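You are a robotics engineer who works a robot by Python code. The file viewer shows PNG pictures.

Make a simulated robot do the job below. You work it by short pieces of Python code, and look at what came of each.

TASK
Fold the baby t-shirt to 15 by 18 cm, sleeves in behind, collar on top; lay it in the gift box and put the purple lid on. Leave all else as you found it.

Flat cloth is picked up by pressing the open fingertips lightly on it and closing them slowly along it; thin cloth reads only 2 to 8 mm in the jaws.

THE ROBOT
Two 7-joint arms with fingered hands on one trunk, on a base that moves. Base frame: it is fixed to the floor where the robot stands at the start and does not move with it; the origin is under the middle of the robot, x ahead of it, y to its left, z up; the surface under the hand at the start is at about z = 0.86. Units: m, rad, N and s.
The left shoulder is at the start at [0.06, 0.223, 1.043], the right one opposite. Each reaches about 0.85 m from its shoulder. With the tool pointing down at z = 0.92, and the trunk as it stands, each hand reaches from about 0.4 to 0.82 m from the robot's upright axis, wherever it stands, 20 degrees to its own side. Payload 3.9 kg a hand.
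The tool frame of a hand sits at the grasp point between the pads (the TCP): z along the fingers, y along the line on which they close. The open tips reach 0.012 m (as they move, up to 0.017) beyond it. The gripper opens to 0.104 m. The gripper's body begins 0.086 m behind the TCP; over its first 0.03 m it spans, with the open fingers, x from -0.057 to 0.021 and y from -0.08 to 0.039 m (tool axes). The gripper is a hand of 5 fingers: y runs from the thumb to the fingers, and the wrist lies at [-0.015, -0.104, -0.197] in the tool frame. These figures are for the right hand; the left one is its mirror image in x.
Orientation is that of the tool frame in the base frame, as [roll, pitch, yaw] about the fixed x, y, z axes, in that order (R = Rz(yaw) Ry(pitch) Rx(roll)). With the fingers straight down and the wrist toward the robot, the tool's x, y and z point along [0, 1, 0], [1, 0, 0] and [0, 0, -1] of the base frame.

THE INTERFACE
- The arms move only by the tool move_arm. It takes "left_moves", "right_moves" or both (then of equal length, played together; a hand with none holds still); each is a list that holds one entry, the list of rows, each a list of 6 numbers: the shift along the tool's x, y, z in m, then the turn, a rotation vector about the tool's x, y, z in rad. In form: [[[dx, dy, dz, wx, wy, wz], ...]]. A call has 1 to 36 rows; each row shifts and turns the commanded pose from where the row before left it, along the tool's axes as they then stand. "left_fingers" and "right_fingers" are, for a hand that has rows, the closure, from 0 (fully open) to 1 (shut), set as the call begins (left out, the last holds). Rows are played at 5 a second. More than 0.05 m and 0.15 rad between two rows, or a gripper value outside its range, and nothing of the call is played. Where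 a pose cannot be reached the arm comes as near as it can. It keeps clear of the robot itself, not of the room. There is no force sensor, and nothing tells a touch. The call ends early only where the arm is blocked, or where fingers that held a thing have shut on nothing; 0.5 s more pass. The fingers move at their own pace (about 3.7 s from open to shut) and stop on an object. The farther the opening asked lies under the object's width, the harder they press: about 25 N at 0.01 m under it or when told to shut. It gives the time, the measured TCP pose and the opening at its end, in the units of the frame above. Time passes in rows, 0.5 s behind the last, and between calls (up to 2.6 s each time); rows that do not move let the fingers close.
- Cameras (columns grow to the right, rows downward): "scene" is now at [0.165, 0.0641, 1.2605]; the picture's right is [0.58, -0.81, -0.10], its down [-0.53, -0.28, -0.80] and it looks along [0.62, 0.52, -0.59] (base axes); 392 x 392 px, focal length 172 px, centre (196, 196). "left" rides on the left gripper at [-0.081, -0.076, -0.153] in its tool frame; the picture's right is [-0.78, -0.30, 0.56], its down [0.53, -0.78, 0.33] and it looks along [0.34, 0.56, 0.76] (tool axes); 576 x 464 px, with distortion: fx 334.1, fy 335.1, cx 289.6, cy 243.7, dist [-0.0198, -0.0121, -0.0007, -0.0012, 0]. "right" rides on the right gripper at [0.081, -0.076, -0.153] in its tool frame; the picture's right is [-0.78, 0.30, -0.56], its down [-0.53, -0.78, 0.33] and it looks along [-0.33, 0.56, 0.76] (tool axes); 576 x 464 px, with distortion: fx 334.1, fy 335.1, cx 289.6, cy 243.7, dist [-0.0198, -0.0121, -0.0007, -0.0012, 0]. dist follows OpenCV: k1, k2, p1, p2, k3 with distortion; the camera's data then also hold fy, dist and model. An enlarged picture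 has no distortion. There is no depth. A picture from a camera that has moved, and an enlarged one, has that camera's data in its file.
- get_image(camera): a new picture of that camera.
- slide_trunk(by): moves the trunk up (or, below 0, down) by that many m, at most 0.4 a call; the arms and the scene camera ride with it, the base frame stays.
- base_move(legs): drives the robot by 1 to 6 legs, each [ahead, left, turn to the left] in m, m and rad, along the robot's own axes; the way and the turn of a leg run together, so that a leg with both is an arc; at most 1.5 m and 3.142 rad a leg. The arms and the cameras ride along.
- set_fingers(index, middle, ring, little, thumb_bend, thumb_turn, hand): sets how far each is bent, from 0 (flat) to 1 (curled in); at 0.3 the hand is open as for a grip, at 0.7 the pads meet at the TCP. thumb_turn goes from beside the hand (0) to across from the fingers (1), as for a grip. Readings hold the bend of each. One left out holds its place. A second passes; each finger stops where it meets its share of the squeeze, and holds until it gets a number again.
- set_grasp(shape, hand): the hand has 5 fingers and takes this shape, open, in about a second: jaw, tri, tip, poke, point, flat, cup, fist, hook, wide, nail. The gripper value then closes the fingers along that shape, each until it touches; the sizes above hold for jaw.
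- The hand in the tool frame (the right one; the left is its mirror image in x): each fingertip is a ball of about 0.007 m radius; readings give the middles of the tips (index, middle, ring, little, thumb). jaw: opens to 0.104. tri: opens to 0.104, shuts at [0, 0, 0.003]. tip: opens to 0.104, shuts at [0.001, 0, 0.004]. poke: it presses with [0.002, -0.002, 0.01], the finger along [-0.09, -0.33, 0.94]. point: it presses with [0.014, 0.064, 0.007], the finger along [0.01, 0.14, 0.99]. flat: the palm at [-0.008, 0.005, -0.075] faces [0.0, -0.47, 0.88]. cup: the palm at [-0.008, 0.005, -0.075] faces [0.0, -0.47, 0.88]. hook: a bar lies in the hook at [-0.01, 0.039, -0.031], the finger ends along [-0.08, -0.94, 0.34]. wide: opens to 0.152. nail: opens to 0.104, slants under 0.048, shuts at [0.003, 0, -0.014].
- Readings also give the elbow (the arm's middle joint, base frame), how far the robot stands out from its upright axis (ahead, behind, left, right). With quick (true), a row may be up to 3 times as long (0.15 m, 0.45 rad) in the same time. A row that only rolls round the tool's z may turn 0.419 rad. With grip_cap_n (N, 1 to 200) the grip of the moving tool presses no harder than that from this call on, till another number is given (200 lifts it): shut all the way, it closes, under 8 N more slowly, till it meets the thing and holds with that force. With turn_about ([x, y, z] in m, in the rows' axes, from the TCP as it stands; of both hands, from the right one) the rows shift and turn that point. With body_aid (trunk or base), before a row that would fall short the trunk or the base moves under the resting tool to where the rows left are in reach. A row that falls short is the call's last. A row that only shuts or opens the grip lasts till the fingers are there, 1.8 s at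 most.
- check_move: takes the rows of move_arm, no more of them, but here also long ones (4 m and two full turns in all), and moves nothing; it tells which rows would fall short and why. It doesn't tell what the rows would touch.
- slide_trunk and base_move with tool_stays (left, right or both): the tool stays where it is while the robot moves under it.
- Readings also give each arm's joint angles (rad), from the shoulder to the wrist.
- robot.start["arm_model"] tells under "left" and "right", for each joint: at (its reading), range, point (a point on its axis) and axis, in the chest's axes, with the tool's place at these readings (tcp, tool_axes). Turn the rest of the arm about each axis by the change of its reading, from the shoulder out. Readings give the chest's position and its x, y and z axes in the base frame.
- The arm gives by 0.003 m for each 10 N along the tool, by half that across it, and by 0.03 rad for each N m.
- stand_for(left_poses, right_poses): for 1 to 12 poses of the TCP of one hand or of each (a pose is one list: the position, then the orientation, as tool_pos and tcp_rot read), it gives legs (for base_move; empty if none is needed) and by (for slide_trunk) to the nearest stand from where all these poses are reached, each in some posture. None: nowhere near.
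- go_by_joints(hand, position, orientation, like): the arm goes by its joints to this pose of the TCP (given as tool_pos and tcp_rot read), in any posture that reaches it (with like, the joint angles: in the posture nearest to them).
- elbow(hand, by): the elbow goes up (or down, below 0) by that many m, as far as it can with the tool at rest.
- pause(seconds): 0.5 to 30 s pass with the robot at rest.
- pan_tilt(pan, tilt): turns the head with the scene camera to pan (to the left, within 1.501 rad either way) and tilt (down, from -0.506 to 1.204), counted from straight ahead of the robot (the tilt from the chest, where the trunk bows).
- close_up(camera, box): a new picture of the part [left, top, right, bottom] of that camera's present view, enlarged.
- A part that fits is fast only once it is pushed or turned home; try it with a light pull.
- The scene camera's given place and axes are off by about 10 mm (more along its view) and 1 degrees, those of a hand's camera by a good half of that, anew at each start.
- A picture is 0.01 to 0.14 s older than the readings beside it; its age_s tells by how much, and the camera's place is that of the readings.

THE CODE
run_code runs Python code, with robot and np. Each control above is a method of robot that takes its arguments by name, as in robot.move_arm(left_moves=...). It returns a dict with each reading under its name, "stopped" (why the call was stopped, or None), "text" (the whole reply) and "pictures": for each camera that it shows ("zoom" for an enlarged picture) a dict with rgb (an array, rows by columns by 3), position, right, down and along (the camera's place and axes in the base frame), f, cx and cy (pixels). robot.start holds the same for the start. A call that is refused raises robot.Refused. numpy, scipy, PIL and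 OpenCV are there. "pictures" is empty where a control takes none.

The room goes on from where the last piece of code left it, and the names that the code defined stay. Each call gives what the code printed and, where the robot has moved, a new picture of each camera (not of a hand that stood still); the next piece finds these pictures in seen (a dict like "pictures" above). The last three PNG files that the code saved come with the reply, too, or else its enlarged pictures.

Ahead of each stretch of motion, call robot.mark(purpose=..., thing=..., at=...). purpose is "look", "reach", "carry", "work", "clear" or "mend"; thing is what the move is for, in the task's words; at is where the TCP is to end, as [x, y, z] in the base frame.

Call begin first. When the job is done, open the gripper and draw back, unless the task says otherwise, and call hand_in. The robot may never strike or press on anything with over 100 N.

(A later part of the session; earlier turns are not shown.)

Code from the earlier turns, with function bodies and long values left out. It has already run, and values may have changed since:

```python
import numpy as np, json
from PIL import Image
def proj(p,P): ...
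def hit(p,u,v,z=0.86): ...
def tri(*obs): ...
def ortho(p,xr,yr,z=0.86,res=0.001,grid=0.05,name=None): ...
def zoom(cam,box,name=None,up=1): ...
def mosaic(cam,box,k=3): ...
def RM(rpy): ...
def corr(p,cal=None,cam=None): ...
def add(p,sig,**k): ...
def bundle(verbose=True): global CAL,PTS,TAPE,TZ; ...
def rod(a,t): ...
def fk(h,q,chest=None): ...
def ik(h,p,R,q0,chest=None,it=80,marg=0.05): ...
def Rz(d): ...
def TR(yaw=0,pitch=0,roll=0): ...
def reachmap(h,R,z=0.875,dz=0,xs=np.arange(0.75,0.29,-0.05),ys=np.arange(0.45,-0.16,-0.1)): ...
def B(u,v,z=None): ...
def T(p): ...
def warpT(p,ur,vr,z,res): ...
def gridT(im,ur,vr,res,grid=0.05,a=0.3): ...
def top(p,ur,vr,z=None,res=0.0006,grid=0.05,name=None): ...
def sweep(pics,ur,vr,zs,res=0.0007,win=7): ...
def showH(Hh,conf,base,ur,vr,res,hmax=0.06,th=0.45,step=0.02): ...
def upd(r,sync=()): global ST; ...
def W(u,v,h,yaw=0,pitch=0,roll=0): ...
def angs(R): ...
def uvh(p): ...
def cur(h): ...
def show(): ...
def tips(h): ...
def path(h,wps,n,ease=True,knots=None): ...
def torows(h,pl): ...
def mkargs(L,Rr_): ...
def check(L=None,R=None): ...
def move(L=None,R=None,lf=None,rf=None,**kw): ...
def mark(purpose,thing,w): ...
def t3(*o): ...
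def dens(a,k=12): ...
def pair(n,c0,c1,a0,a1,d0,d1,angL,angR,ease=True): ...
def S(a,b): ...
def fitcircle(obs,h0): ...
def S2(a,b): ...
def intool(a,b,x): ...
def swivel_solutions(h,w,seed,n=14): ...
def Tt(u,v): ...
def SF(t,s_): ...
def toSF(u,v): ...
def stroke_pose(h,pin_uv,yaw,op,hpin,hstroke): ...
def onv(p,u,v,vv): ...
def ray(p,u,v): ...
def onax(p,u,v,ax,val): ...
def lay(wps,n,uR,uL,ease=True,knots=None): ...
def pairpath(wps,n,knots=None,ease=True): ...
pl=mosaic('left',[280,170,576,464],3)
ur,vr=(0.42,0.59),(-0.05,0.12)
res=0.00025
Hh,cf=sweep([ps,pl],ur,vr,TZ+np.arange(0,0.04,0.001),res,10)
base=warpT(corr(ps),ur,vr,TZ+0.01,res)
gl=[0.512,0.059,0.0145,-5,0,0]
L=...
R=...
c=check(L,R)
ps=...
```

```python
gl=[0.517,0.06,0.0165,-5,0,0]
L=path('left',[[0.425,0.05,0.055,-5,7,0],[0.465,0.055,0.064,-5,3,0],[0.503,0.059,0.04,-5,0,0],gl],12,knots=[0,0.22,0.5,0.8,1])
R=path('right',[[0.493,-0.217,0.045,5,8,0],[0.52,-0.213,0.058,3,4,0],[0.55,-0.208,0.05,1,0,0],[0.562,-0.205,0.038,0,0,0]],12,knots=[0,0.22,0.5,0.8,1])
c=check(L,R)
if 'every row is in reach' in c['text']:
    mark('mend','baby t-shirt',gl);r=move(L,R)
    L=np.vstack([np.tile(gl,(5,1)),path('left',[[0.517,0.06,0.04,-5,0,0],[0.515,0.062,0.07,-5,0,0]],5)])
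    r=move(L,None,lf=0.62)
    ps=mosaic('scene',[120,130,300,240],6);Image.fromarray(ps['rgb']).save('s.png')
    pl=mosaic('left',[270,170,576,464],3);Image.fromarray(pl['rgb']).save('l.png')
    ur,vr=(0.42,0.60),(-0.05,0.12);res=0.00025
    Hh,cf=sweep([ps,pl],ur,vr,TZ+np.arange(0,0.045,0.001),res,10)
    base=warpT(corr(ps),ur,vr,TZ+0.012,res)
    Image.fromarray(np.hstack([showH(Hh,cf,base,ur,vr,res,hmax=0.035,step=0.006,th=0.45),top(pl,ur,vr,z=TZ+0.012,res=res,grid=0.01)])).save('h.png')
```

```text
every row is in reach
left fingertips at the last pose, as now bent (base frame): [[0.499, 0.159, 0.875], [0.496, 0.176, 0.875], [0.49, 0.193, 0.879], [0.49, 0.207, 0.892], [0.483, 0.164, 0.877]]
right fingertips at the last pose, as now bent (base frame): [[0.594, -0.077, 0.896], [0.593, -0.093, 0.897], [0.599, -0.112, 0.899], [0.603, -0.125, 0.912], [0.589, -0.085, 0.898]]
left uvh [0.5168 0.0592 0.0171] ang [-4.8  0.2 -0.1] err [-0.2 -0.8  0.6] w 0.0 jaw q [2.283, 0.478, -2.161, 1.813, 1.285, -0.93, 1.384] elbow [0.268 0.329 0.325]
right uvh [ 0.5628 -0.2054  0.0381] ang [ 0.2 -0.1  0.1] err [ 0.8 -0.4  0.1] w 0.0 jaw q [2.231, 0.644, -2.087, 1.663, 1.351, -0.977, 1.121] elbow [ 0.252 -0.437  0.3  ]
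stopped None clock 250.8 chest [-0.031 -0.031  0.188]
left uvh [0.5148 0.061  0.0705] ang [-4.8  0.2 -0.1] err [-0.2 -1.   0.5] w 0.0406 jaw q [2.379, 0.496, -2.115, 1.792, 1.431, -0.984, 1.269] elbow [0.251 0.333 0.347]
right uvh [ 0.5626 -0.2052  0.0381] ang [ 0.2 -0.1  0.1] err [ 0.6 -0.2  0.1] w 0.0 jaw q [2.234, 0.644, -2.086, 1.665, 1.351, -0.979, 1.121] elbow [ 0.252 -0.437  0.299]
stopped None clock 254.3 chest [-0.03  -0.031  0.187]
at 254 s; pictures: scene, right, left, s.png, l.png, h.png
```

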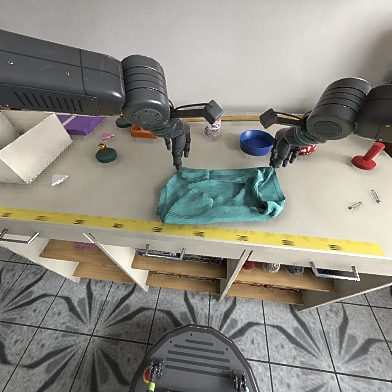

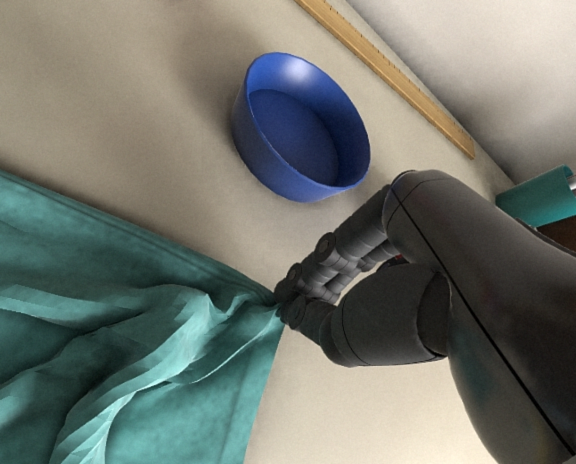

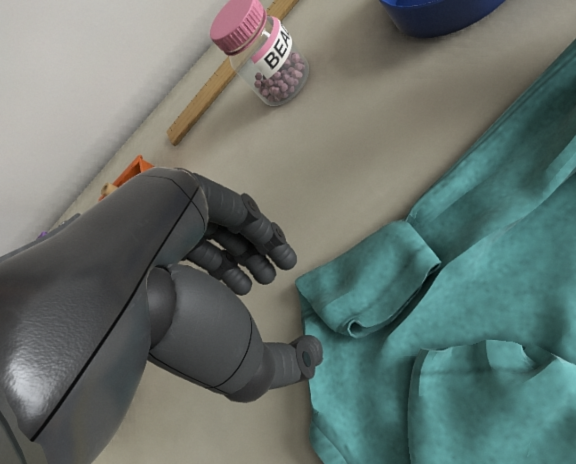

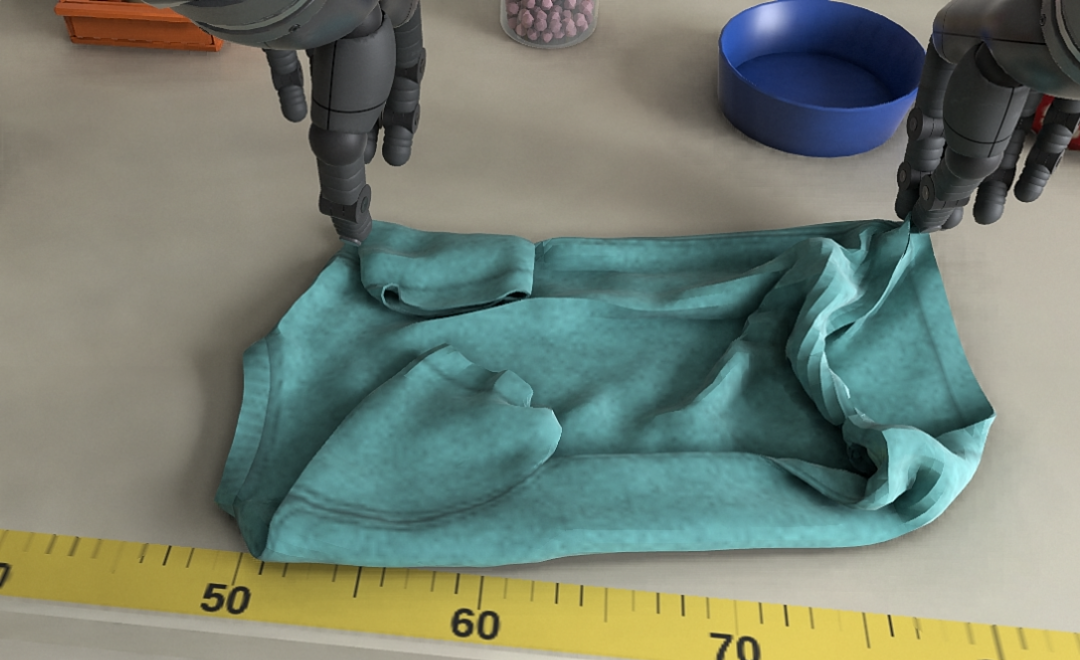

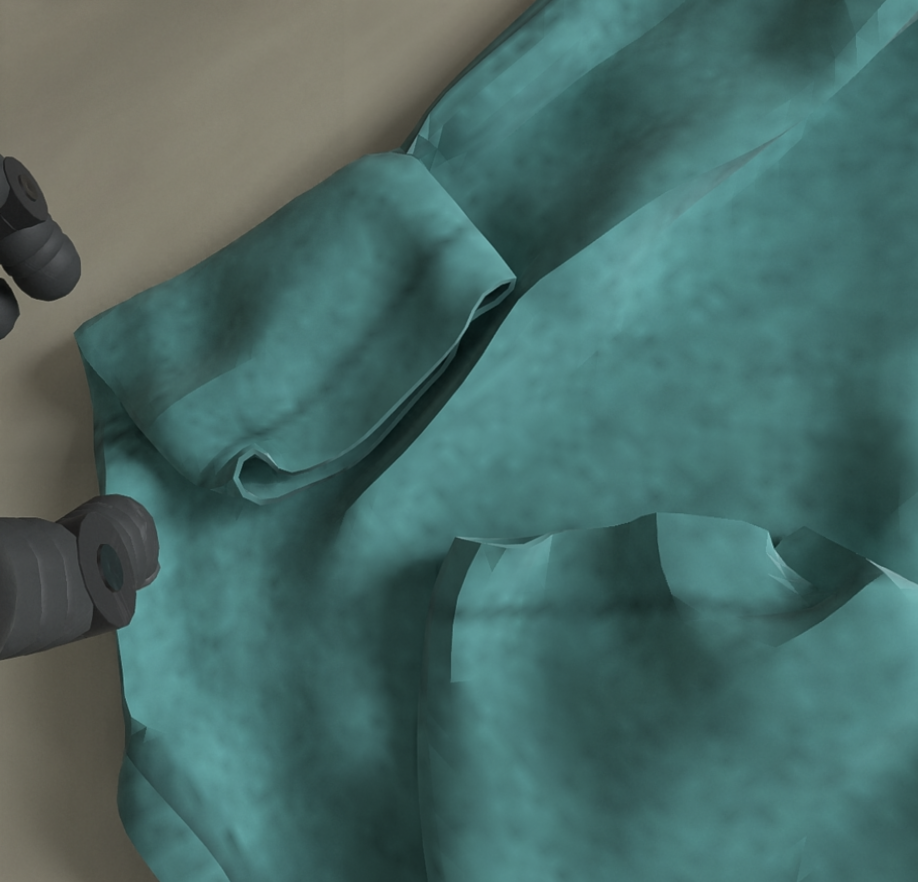

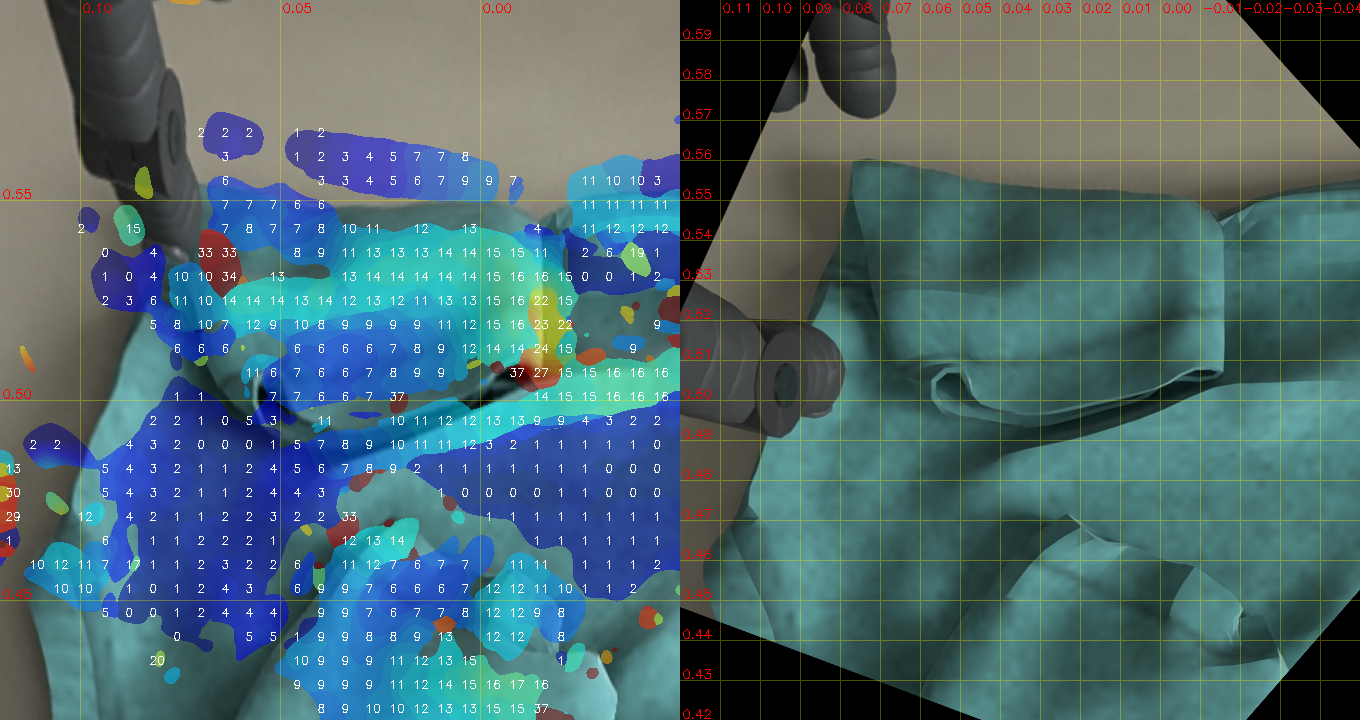

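```python
gl=[0.549,0.042,0.012,0,0,0]
L=path('left',[[0.543,0.046,0.05,-1,0,0],[0.549,0.042,0.028,0,0,0],gl],8,knots=[0,0.45,0.75,1])
mark('mend','baby t-shirt',gl);r=move(L,None,lf=0.715)
zl=zoom('left',[220,220,420,381],'zl.png',1.4)
L=np.vstack([np.tile(gl,(6,1)),path('left',[[0.541,0.042,0.045,0,0,0]],4)])
r=move(L,None,lf=1)
zl=zoom('left',[220,220,420,381],'zl2.png',1.4)
ps=mosaic('scene',[120,130,300,240],6);Image.fromarray(ps['rgb']).save('s.png')
```

```text
left uvh [0.5484 0.0413 0.013 ] ang [0.  0.1 0.1] err [-0.6 -0.7  1. ] w 0.0285 jaw q [2.246, 0.363, -2.162, 1.653, 1.335, -0.951, 1.41] elbow [0.286 0.293 0.32 ]
right uvh [ 0.5624 -0.2055  0.0381] ang [ 0.2 -0.1  0.2] err [ 0.4 -0.5  0.1] w 0.0 jaw q [2.234, 0.646, -2.086, 1.665, 1.351, -0.979, 1.122] elbow [ 0.252 -0.437  0.299]
stopped None clock 256.2 chest [-0.03  -0.031  0.187]
left uvh [0.5409 0.0413 0.0454] ang [0.2 0.1 0.1] err [-0.1 -0.7  0.4] w 0.0 jaw q [2.299, 0.384, -2.121, 1.672, 1.395, -1.002, 1.367] elbow [0.276 0.299 0.334]
right uvh [ 0.5626 -0.2055  0.038 ] ang [ 0.2 -0.1  0.2] err [ 0.6 -0.5  0. ] w 0.0 jaw q [2.234, 0.644, -2.086, 1.665, 1.351, -0.979, 1.122] elbow [ 0.252 -0.437  0.299]
stopped None clock 260.2 chest [-0.03  -0.031  0.187]
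at 260 s; pictures: scene, left, zl.png, zl2.png, s.png
```

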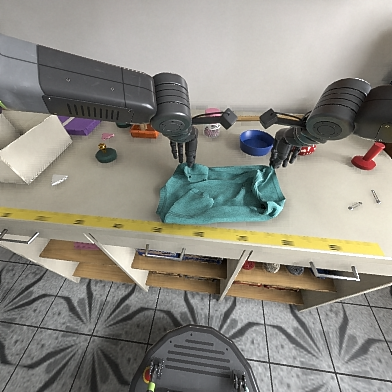

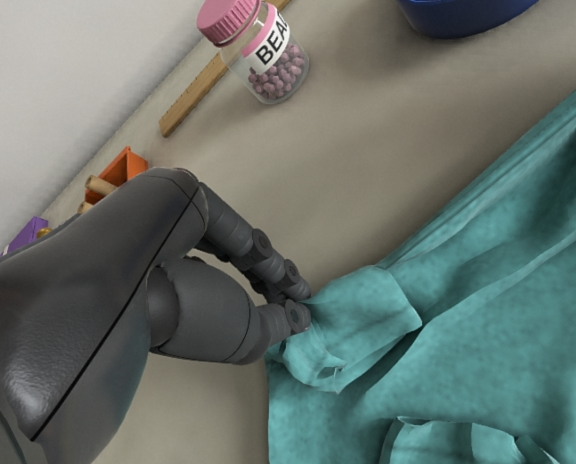

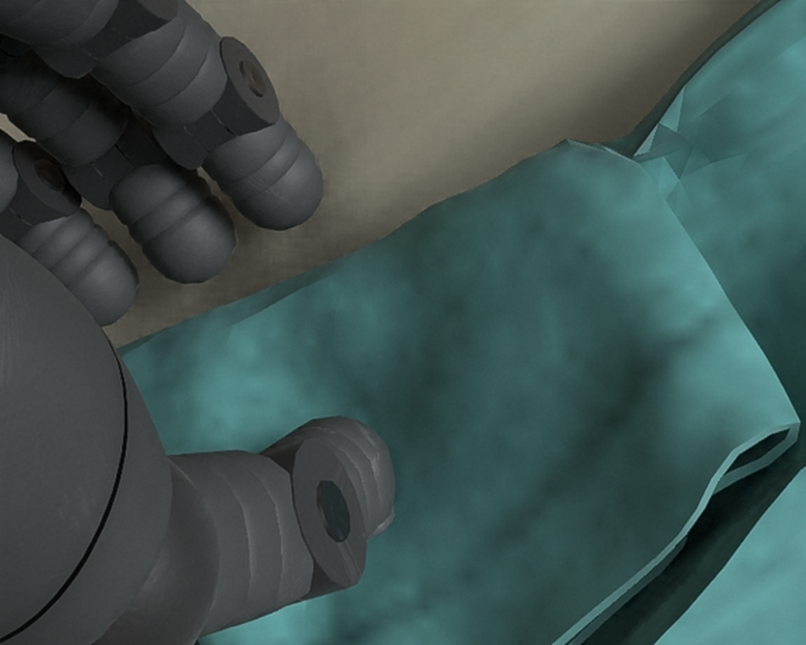

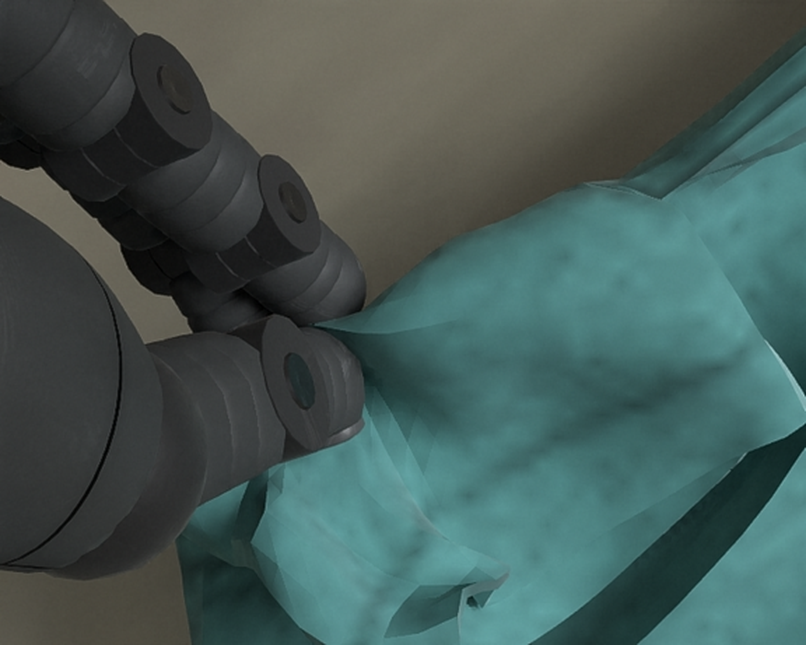

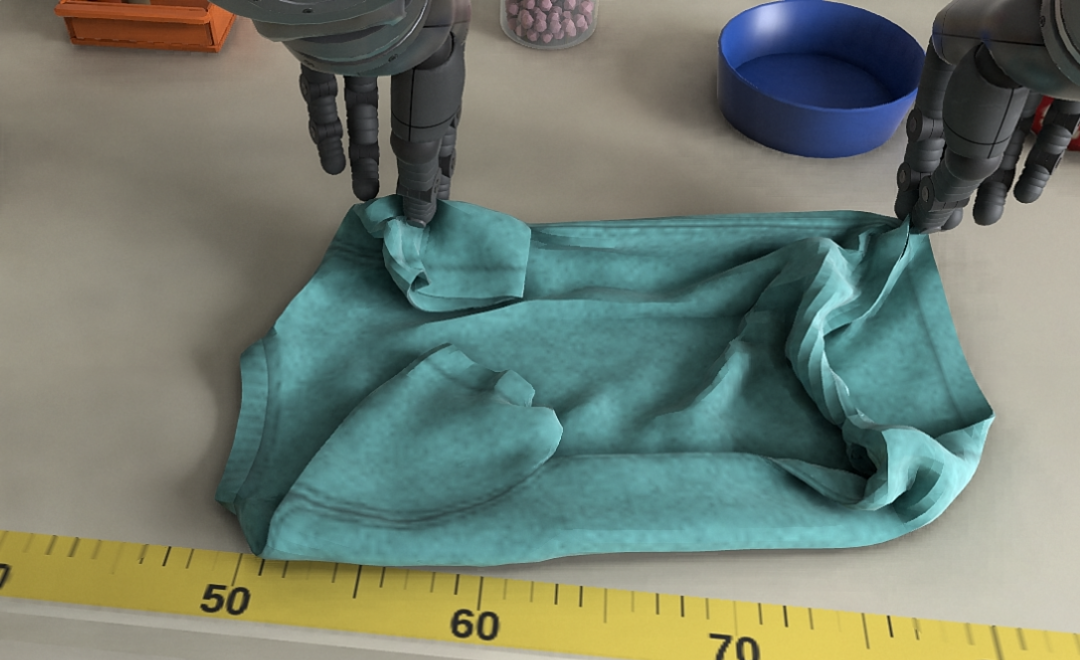

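```python
kn=[0,0.24,0.48,0.64,0.82,1]
L=path('left',[[0.505,0.04,0.074,0,0,0],[0.455,0.037,0.083,0,2,0],[0.426,0.035,0.074,0,5,0],[0.43,0.034,0.052,0,8,0],[0.44,0.034,0.033,0,10,0]],15,knots=kn)
R=path('right',[[0.542,-0.21,0.06,1,0,0],[0.507,-0.215,0.064,3,3,0],[0.489,-0.217,0.054,4,6,0],[0.48,-0.219,0.04,5,9,0],[0.477,-0.22,0.028,5,10,0]],15,knots=kn)
c=check(L,R)
if 'every row is in reach' in c['text']:
    mark('work','baby t-shirt',L[-1]);r=move(L,R)
    ps=mosaic('scene',[120,130,300,240],6);Image.fromarray(ps['rgb']).save('s.png')
    pl=mosaic('left',[200,0,576,464],3);pr=mosaic('right',[0,100,330,464],3)
    Image.fromarray(np.hstack([top(p,(0.32,0.56),(-0.25,0.13),z=TZ+0.008,res=0.0006,grid=0.05) for p in (ps,pl,pr)])).save('t.png')
```

```text
every row is in reach
left fingertips at the last pose, as now bent (base frame): [[0.429, 0.119, 0.893], [0.425, 0.132, 0.892], [0.418, 0.151, 0.895], [0.414, 0.166, 0.908], [0.415, 0.122, 0.891]]
right fingertips at the last pose, as now bent (base frame): [[0.514, -0.109, 0.887], [0.514, -0.126, 0.887], [0.521, -0.143, 0.889], [0.525, -0.157, 0.902], [0.509, -0.118, 0.887]]
left uvh [0.4397 0.0331 0.0335] ang [ 0.2 10.1  0.2] err [-0.3 -0.9  0.5] w 0.0 jaw q [2.409, 0.41, -2.161, 2.175, 1.037, -1.15, 1.929] elbow [0.255 0.308 0.36 ]
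right uvh [ 0.4771 -0.2209  0.0279] ang [ 4.9 10.   0. ] err [ 0.1 -0.9 -0.1] w 0.0 jaw q [2.295, 0.909, -2.133, 2.155, 0.937, -1.002, 1.407] elbow [ 0.195 -0.501  0.283]
stopped None clock 263.9 chest [-0.031 -0.031  0.187]
at 264 s; pictures: scene, right, left, s.png, t.png
```

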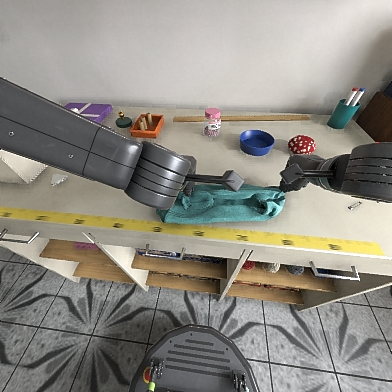

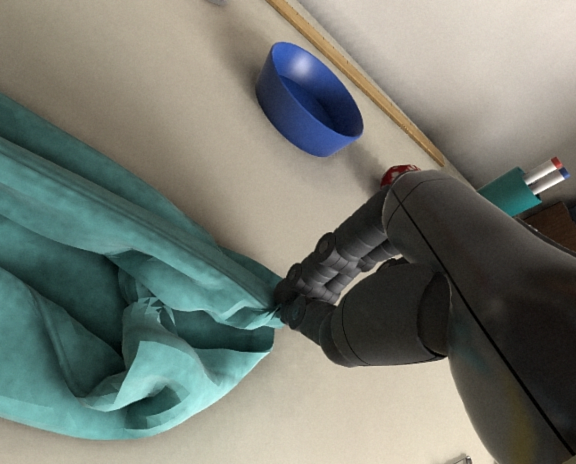

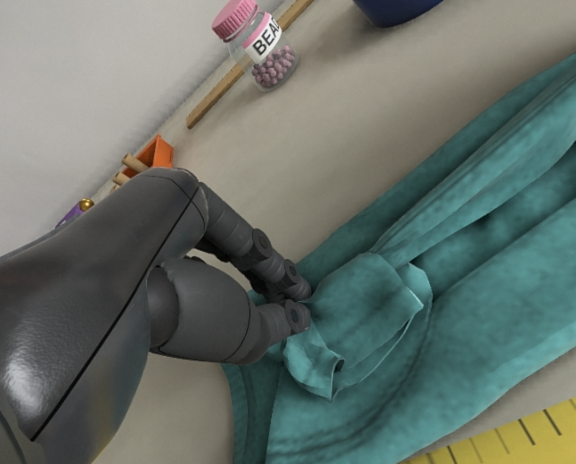

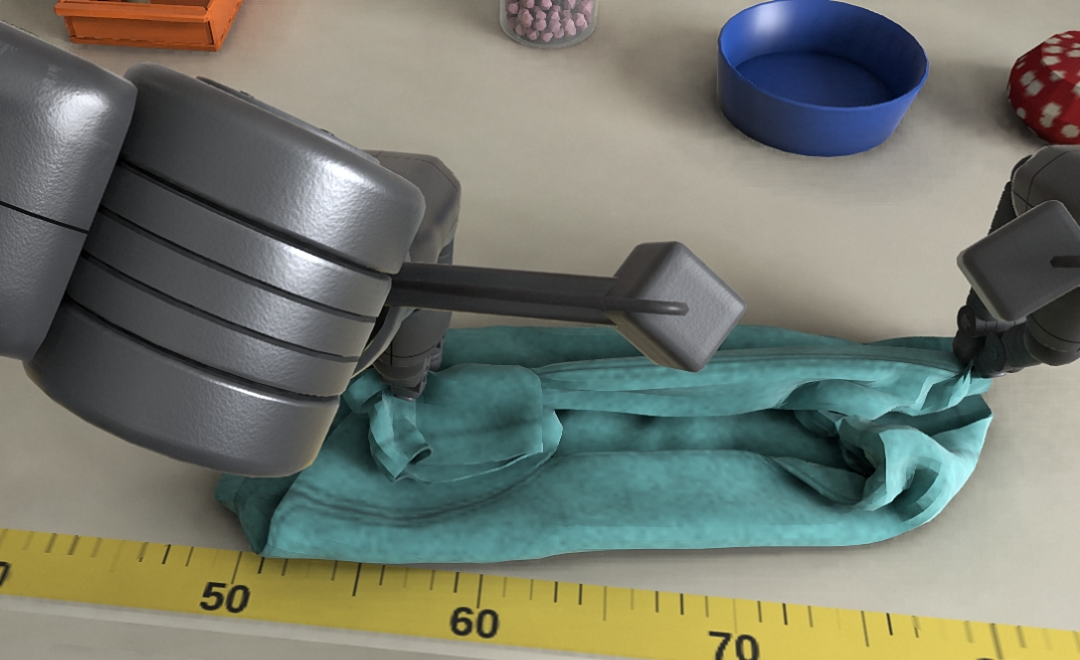

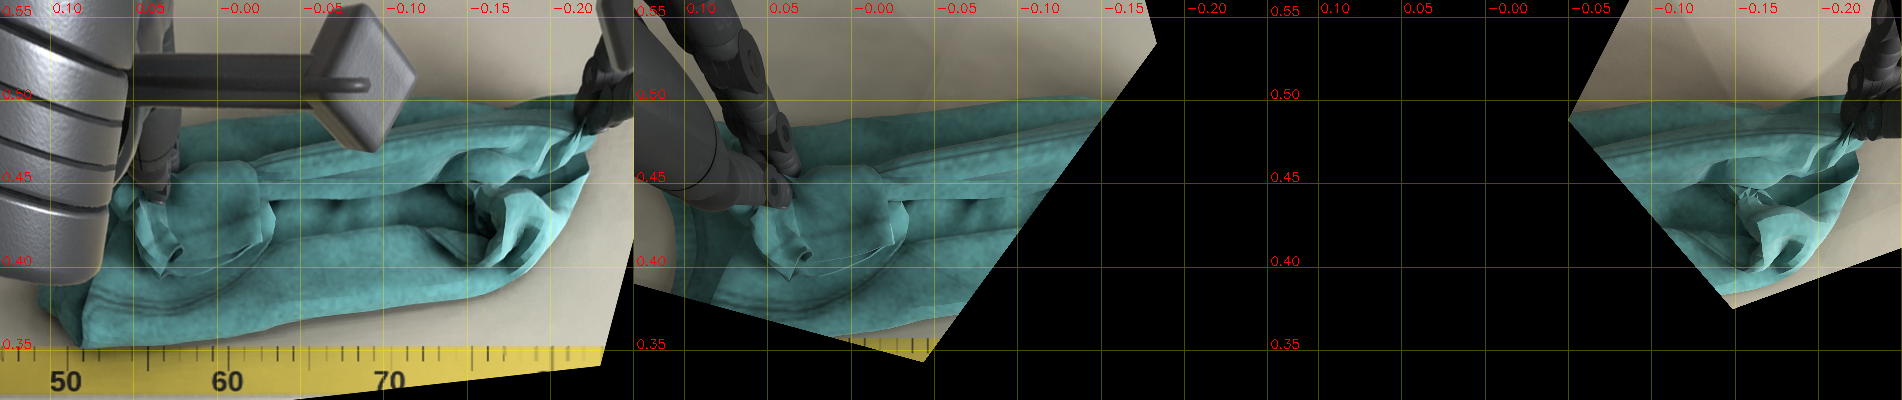

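```python
L=path('left',[[0.441,0.034,0.026,0,10,0]],3);R=path('right',[[0.476,-0.222,0.019,5,10,0]],3)
mark('work','baby t-shirt',R[-1]);r=move(L,R)
r_=cur('right')
R=np.vstack([np.tile(r_,(3,1)),path('right',[r_+[-0.004,-0.004,0.03,0,0,0],[0.455,-0.225,0.08,15,6,0],[0.43,-0.205,0.085,25,4,0]],9)])
mark('reach','baby t-shirt',R[-1]);r=move(None,R,rf=0.68)
ps=mosaic('scene',[120,130,300,240],6);Image.fromarray(ps['rgb']).save('s.png')
pr=mosaic('right',[100,220,400,464],4);Image.fromarray(pr['rgb']).save('r.png')
zs=mosaic('scene',[236,176,296,226],6);Image.fromarray(zs['rgb']).resize((1080,900),Image.LANCZOS).save('zs.png')
```

```text
left uvh [0.4403 0.0328 0.0269] ang [ 0.2 10.1  0.2] err [-0.7 -1.2  0.9] w 0.0 jaw q [2.402, 0.398, -2.182, 2.173, 1.016, -1.14, 1.951] elbow [0.258 0.304 0.359]
right uvh [ 0.476  -0.2229  0.0189] ang [ 4.9 10.   0. ] err [-0.  -0.9 -0.1] w 0.0 jaw q [2.271, 0.916, -2.14, 2.161, 0.902, -0.997, 1.422] elbow [ 0.196 -0.503  0.278]
stopped None clock 265.0 chest [-0.031 -0.032  0.187]
left uvh [0.4404 0.0329 0.0268] ang [ 0.2 10.1  0.2] err [-0.6 -1.1  0.8] w 0.0 jaw q [2.402, 0.398, -2.182, 2.173, 1.016, -1.14, 1.951] elbow [0.258 0.304 0.359]
right uvh [ 0.4303 -0.2058  0.0847] ang [25.1  4.3  0.1] err [ 0.3 -0.8 -0.3] w 0.032 jaw q [2.471, 0.995, -2.094, 2.154, 1.443, -0.897, 0.801] elbow [ 0.158 -0.519  0.301]
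stopped None clock 268.9 chest [-0.031 -0.031  0.187]
at 269 s; pictures: scene, right, left, s.png, r.png, zs.png
```

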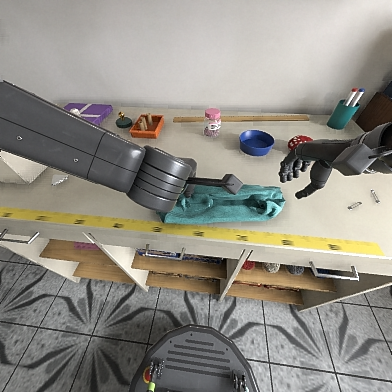

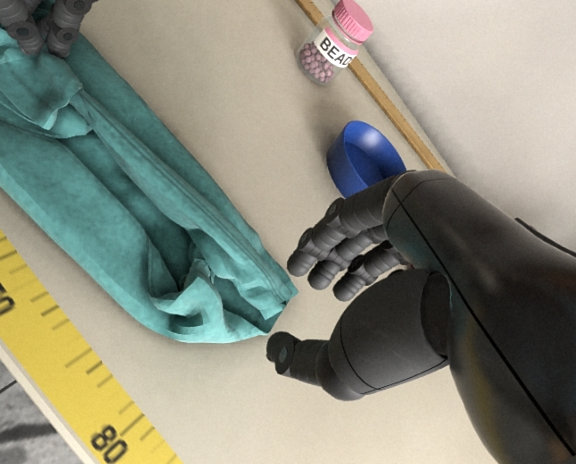

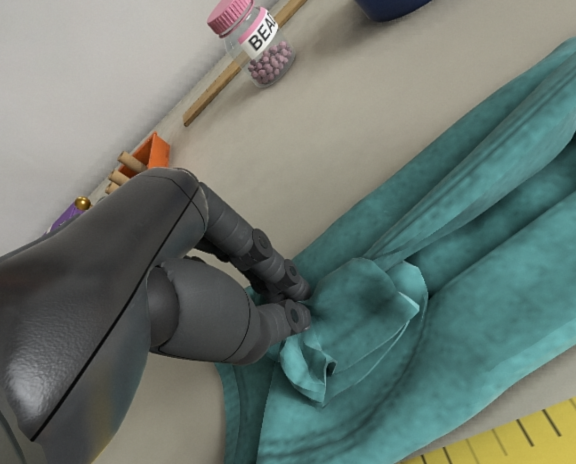

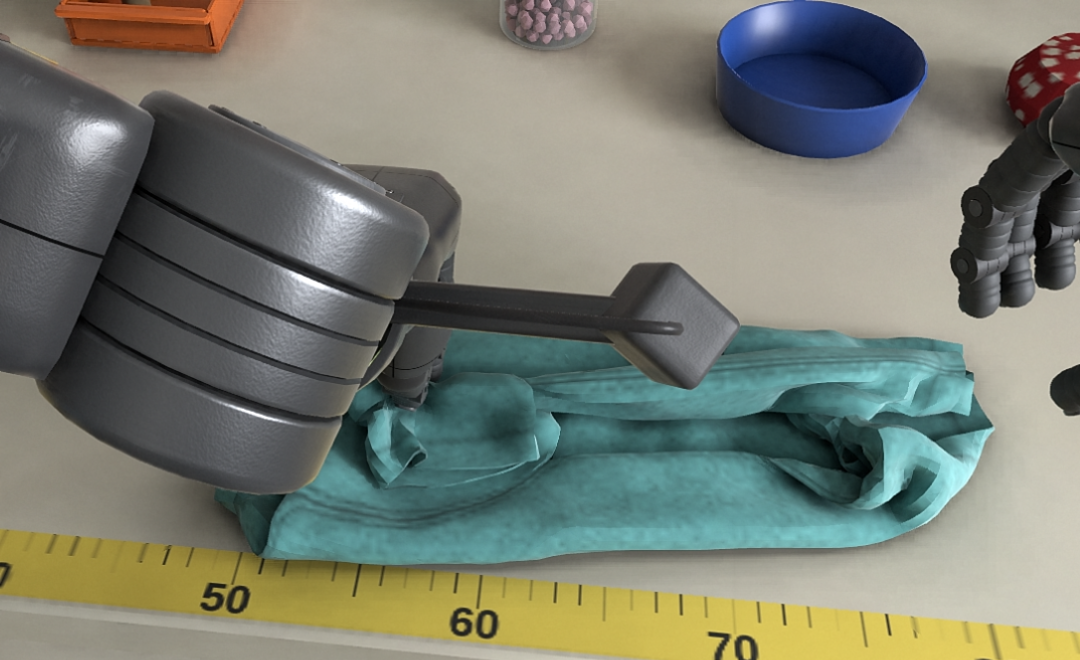

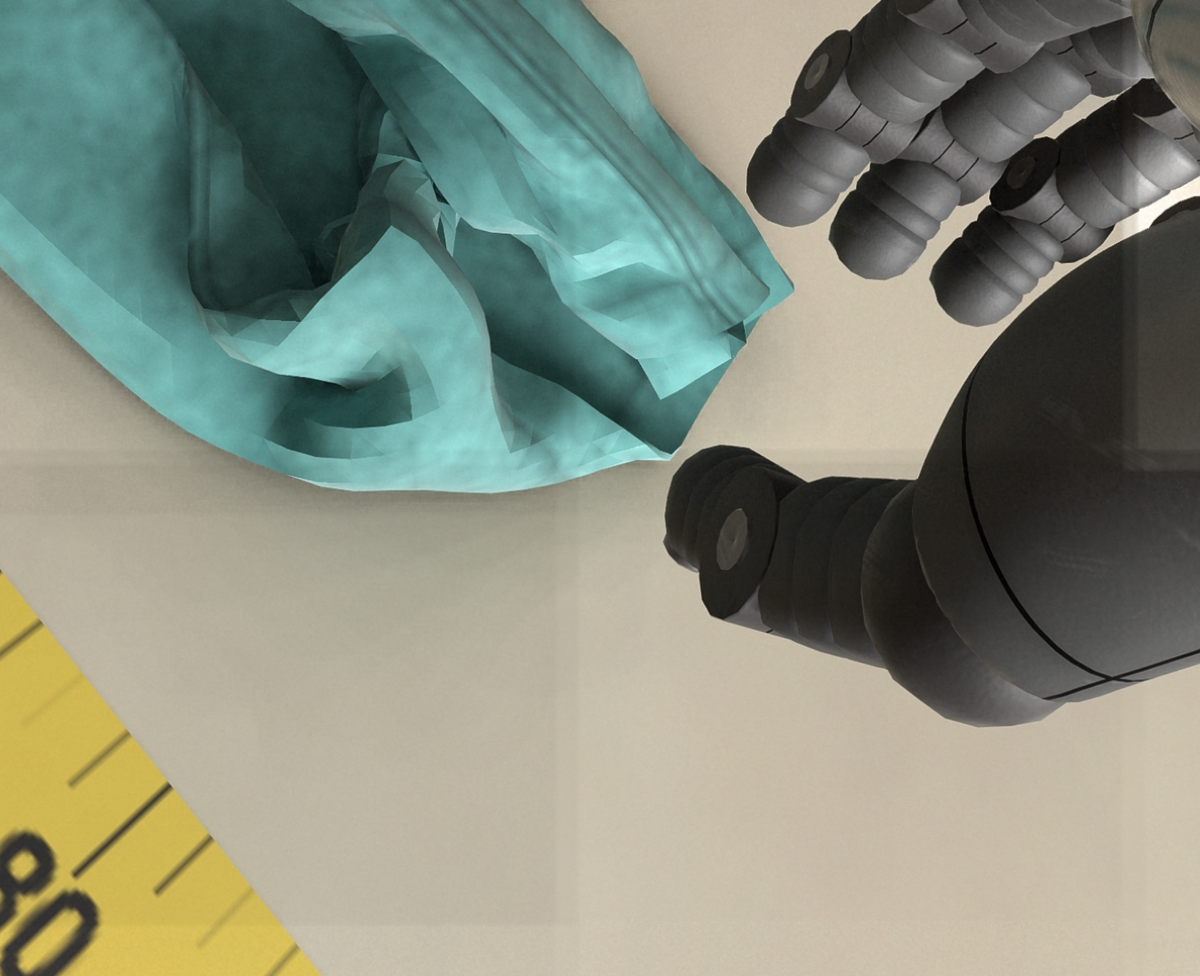

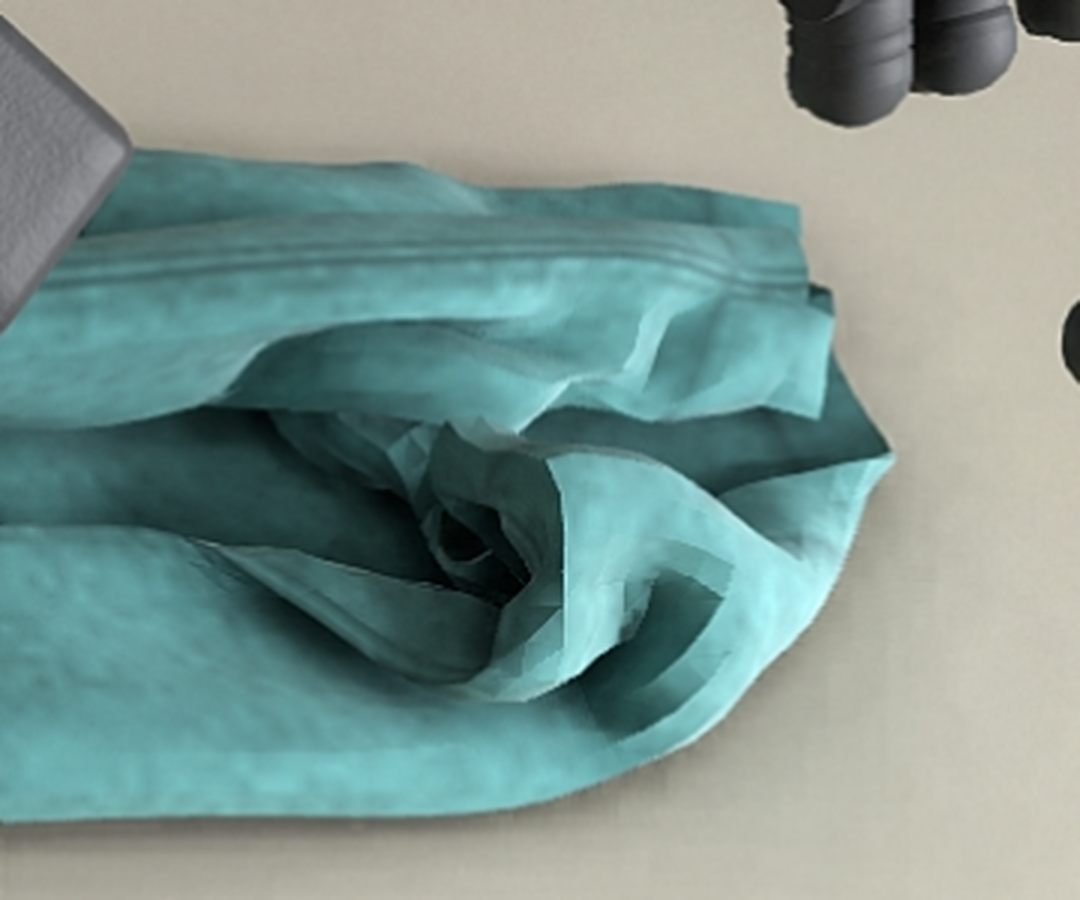

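```python
a=1/3
for n,p,q in [('tip',(550,458),(393,228)),('seam low',(565,675),(262,368)),('bend',(500,700),(210,335)),('front hem kink',(893,457),(670,458)),('belly',(725,597),(438,410)),('back hem',(447,423),(385,155)),('far corner',(807,290),(770,297))]:
    print(n,t3((zs,p[0]*a,p[1]*a),(pr,*q)))
```

```text
tip (array([ 0.4187, -0.1606,  0.0383]), [0.0004, 0.0004])
seam low (array([ 0.3979, -0.1657,  0.018 ]), [0.0005, 0.0005])
bend (array([ 0.3953, -0.1572,  0.0154]), [0.0, 0.0])
front hem kink (array([ 0.4549, -0.2263,  0.0023]), [0.0003, 0.0003])
belly (array([ 0.4155, -0.1891,  0.0172]), [0.0009, 0.0009])
back hem (array([ 0.4286, -0.15  ,  0.0322]), [0.0004, 0.0004])
far corner (array([ 0.4908, -0.2184,  0.0051]), [0.0044, 0.0044])
at 269 s; pictures: none, as the robot has not moved
```

```python
gr=[0.416,-0.163,0.031,68,0,0]
R=path('right',[[0.419,-0.172,0.072,58,1,0],gr],10,knots=[0,0.6,1])
c=check(None,np.vstack([R,[[0.42,-0.195,0.045,65,8,0],[0.43,-0.228,0.024,55,18,0]]]))
if 'every row is in reach' in c['text']:
    mark('mend','baby t-shirt',gr);r=move(None,R)
    zr=zoom('right',[180,220,400,397],'zr.png',1.4)
    R=np.vstack([np.tile(gr,(7,1)),path('right',[[0.417,-0.185,0.044,67,5,0],[0.424,-0.215,0.038,62,13,0],[0.429,-0.229,0.024,58,18,0]],9)])
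    r=move(None,R,rf=1)
    ps=mosaic('scene',[120,130,310,240],6);Image.fromarray(ps['rgb']).save('s.png')
    zr=zoom('right',[100,150,400,392],'zr2.png',1.4)
```

```text
!! big row right_moves 0.0403732584763727 0.24666997985944505
every row is in reach
right fingertips at the last pose, as now bent (base frame): [[0.472, -0.111, 0.889], [0.488, -0.116, 0.889], [0.503, -0.124, 0.893], [0.517, -0.131, 0.906], [0.46, -0.154, 0.876]]
left uvh [0.4404 0.0329 0.027 ] ang [ 0.2 10.1  0.2] err [-0.6 -1.1  1. ] w 0.0 jaw q [2.402, 0.398, -2.182, 2.175, 1.016, -1.14, 1.951] elbow [0.258 0.304 0.36 ]
right uvh [ 0.4167 -0.1634  0.031 ] ang [68.2  0.2  0.2] err [ 0.7 -0.4  0. ] w 0.032 jaw q [2.166, 0.922, -1.939, 1.951, 1.97, -0.824, -0.297] elbow [ 0.204 -0.503  0.261]
stopped None clock 271.4 chest [-0.031 -0.032  0.187]
left uvh [0.4403 0.0328 0.0269] ang [ 0.2 10.1  0.2] err [-0.7 -1.2  0.9] w 0.0 jaw q [2.402, 0.4, -2.182, 2.173, 1.016, -1.14, 1.951] elbow [0.258 0.304 0.359]
right uvh [ 0.4293 -0.2295  0.0235] ang [57.9 18.1  0.5] err [ 0.3 -0.5 -0.5] w 0.0 jaw q [2.037, 1.267, -1.909, 2.019, 2.049, -0.576, -0.522] elbow [ 0.119 -0.561  0.208]
stopped None clock 277.2 chest [-0.032 -0.032  0.187]
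at 277 s; pictures: scene, right, zr.png, s.png, zr2.png
```

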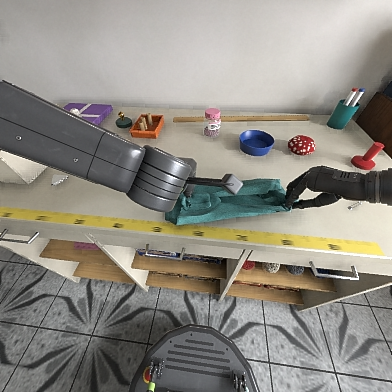

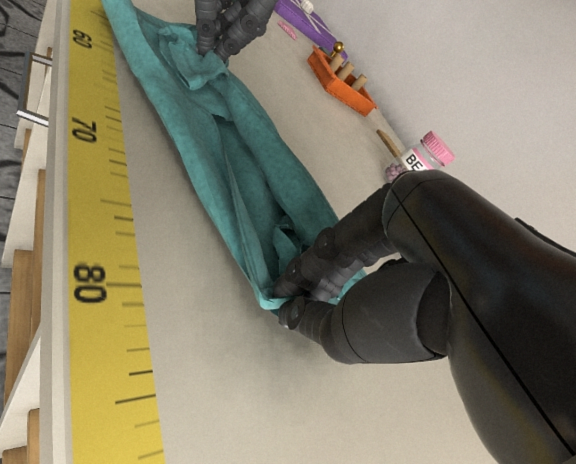

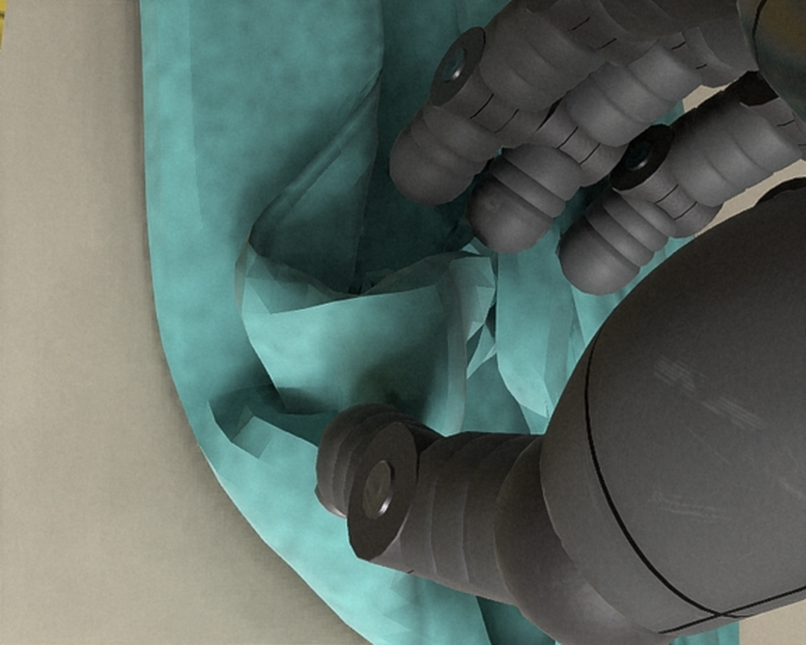

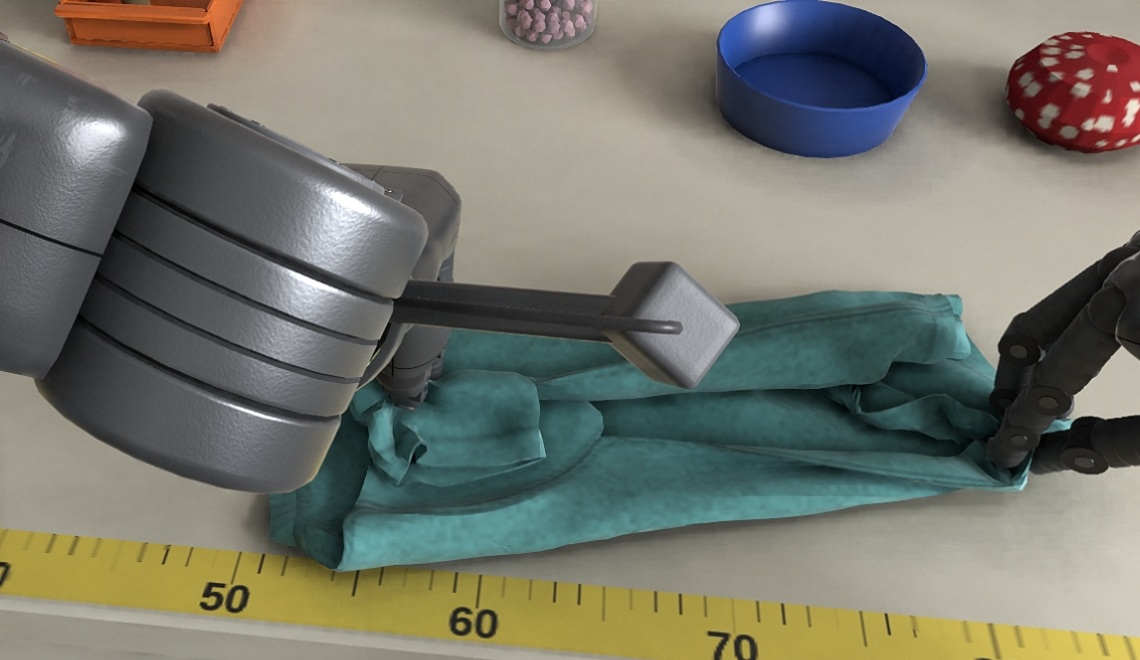

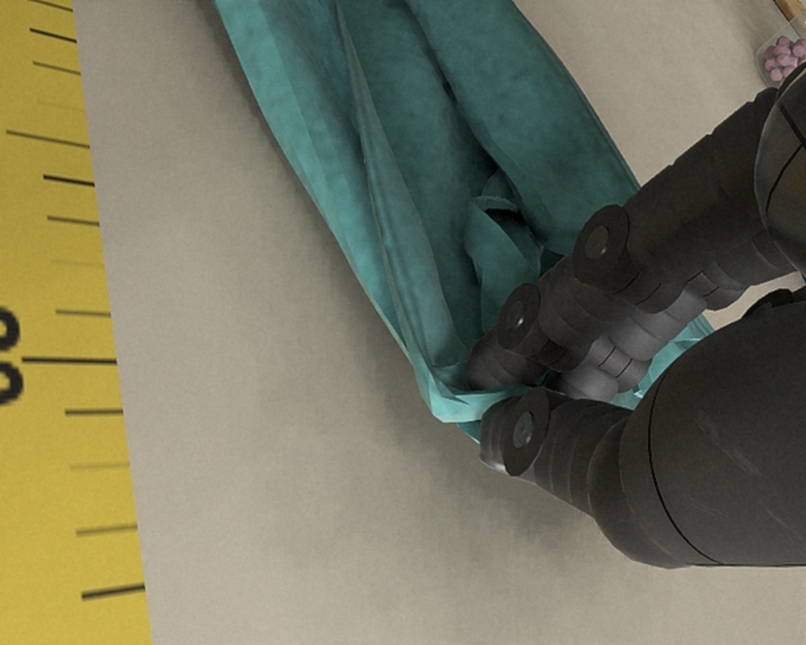

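```python
show()
ps=mosaic('scene',[120,130,310,240],6)
Image.fromarray(top(ps,(0.32,0.58),(-0.28,0.13),z=TZ+0.008,res=0.0004,grid=0.05)).save('t.png')
pl=mosaic('left',[190,0,576,464],3);Image.fromarray(pl['rgb']).resize((965,1160)).save('l.png')
```

```text
left uvh [0.4403 0.0328 0.0269] ang [ 0.2 10.1  0.2] err [-0.7 -1.2  0.9] w 0.0 jaw q [2.402, 0.4, -2.182, 2.173, 1.016, -1.14, 1.951] elbow [0.258 0.304 0.359]
right uvh [ 0.4293 -0.2295  0.0235] ang [57.9 18.1  0.5] err [ 0.3 -0.5 -0.5] w 0.0 jaw q [2.037, 1.267, -1.909, 2.019, 2.049, -0.576, -0.522] elbow [ 0.119 -0.561  0.208]
stopped None clock 277.2 chest [-0.032 -0.032  0.187]
at 277 s; pictures: t.png, l.png
```

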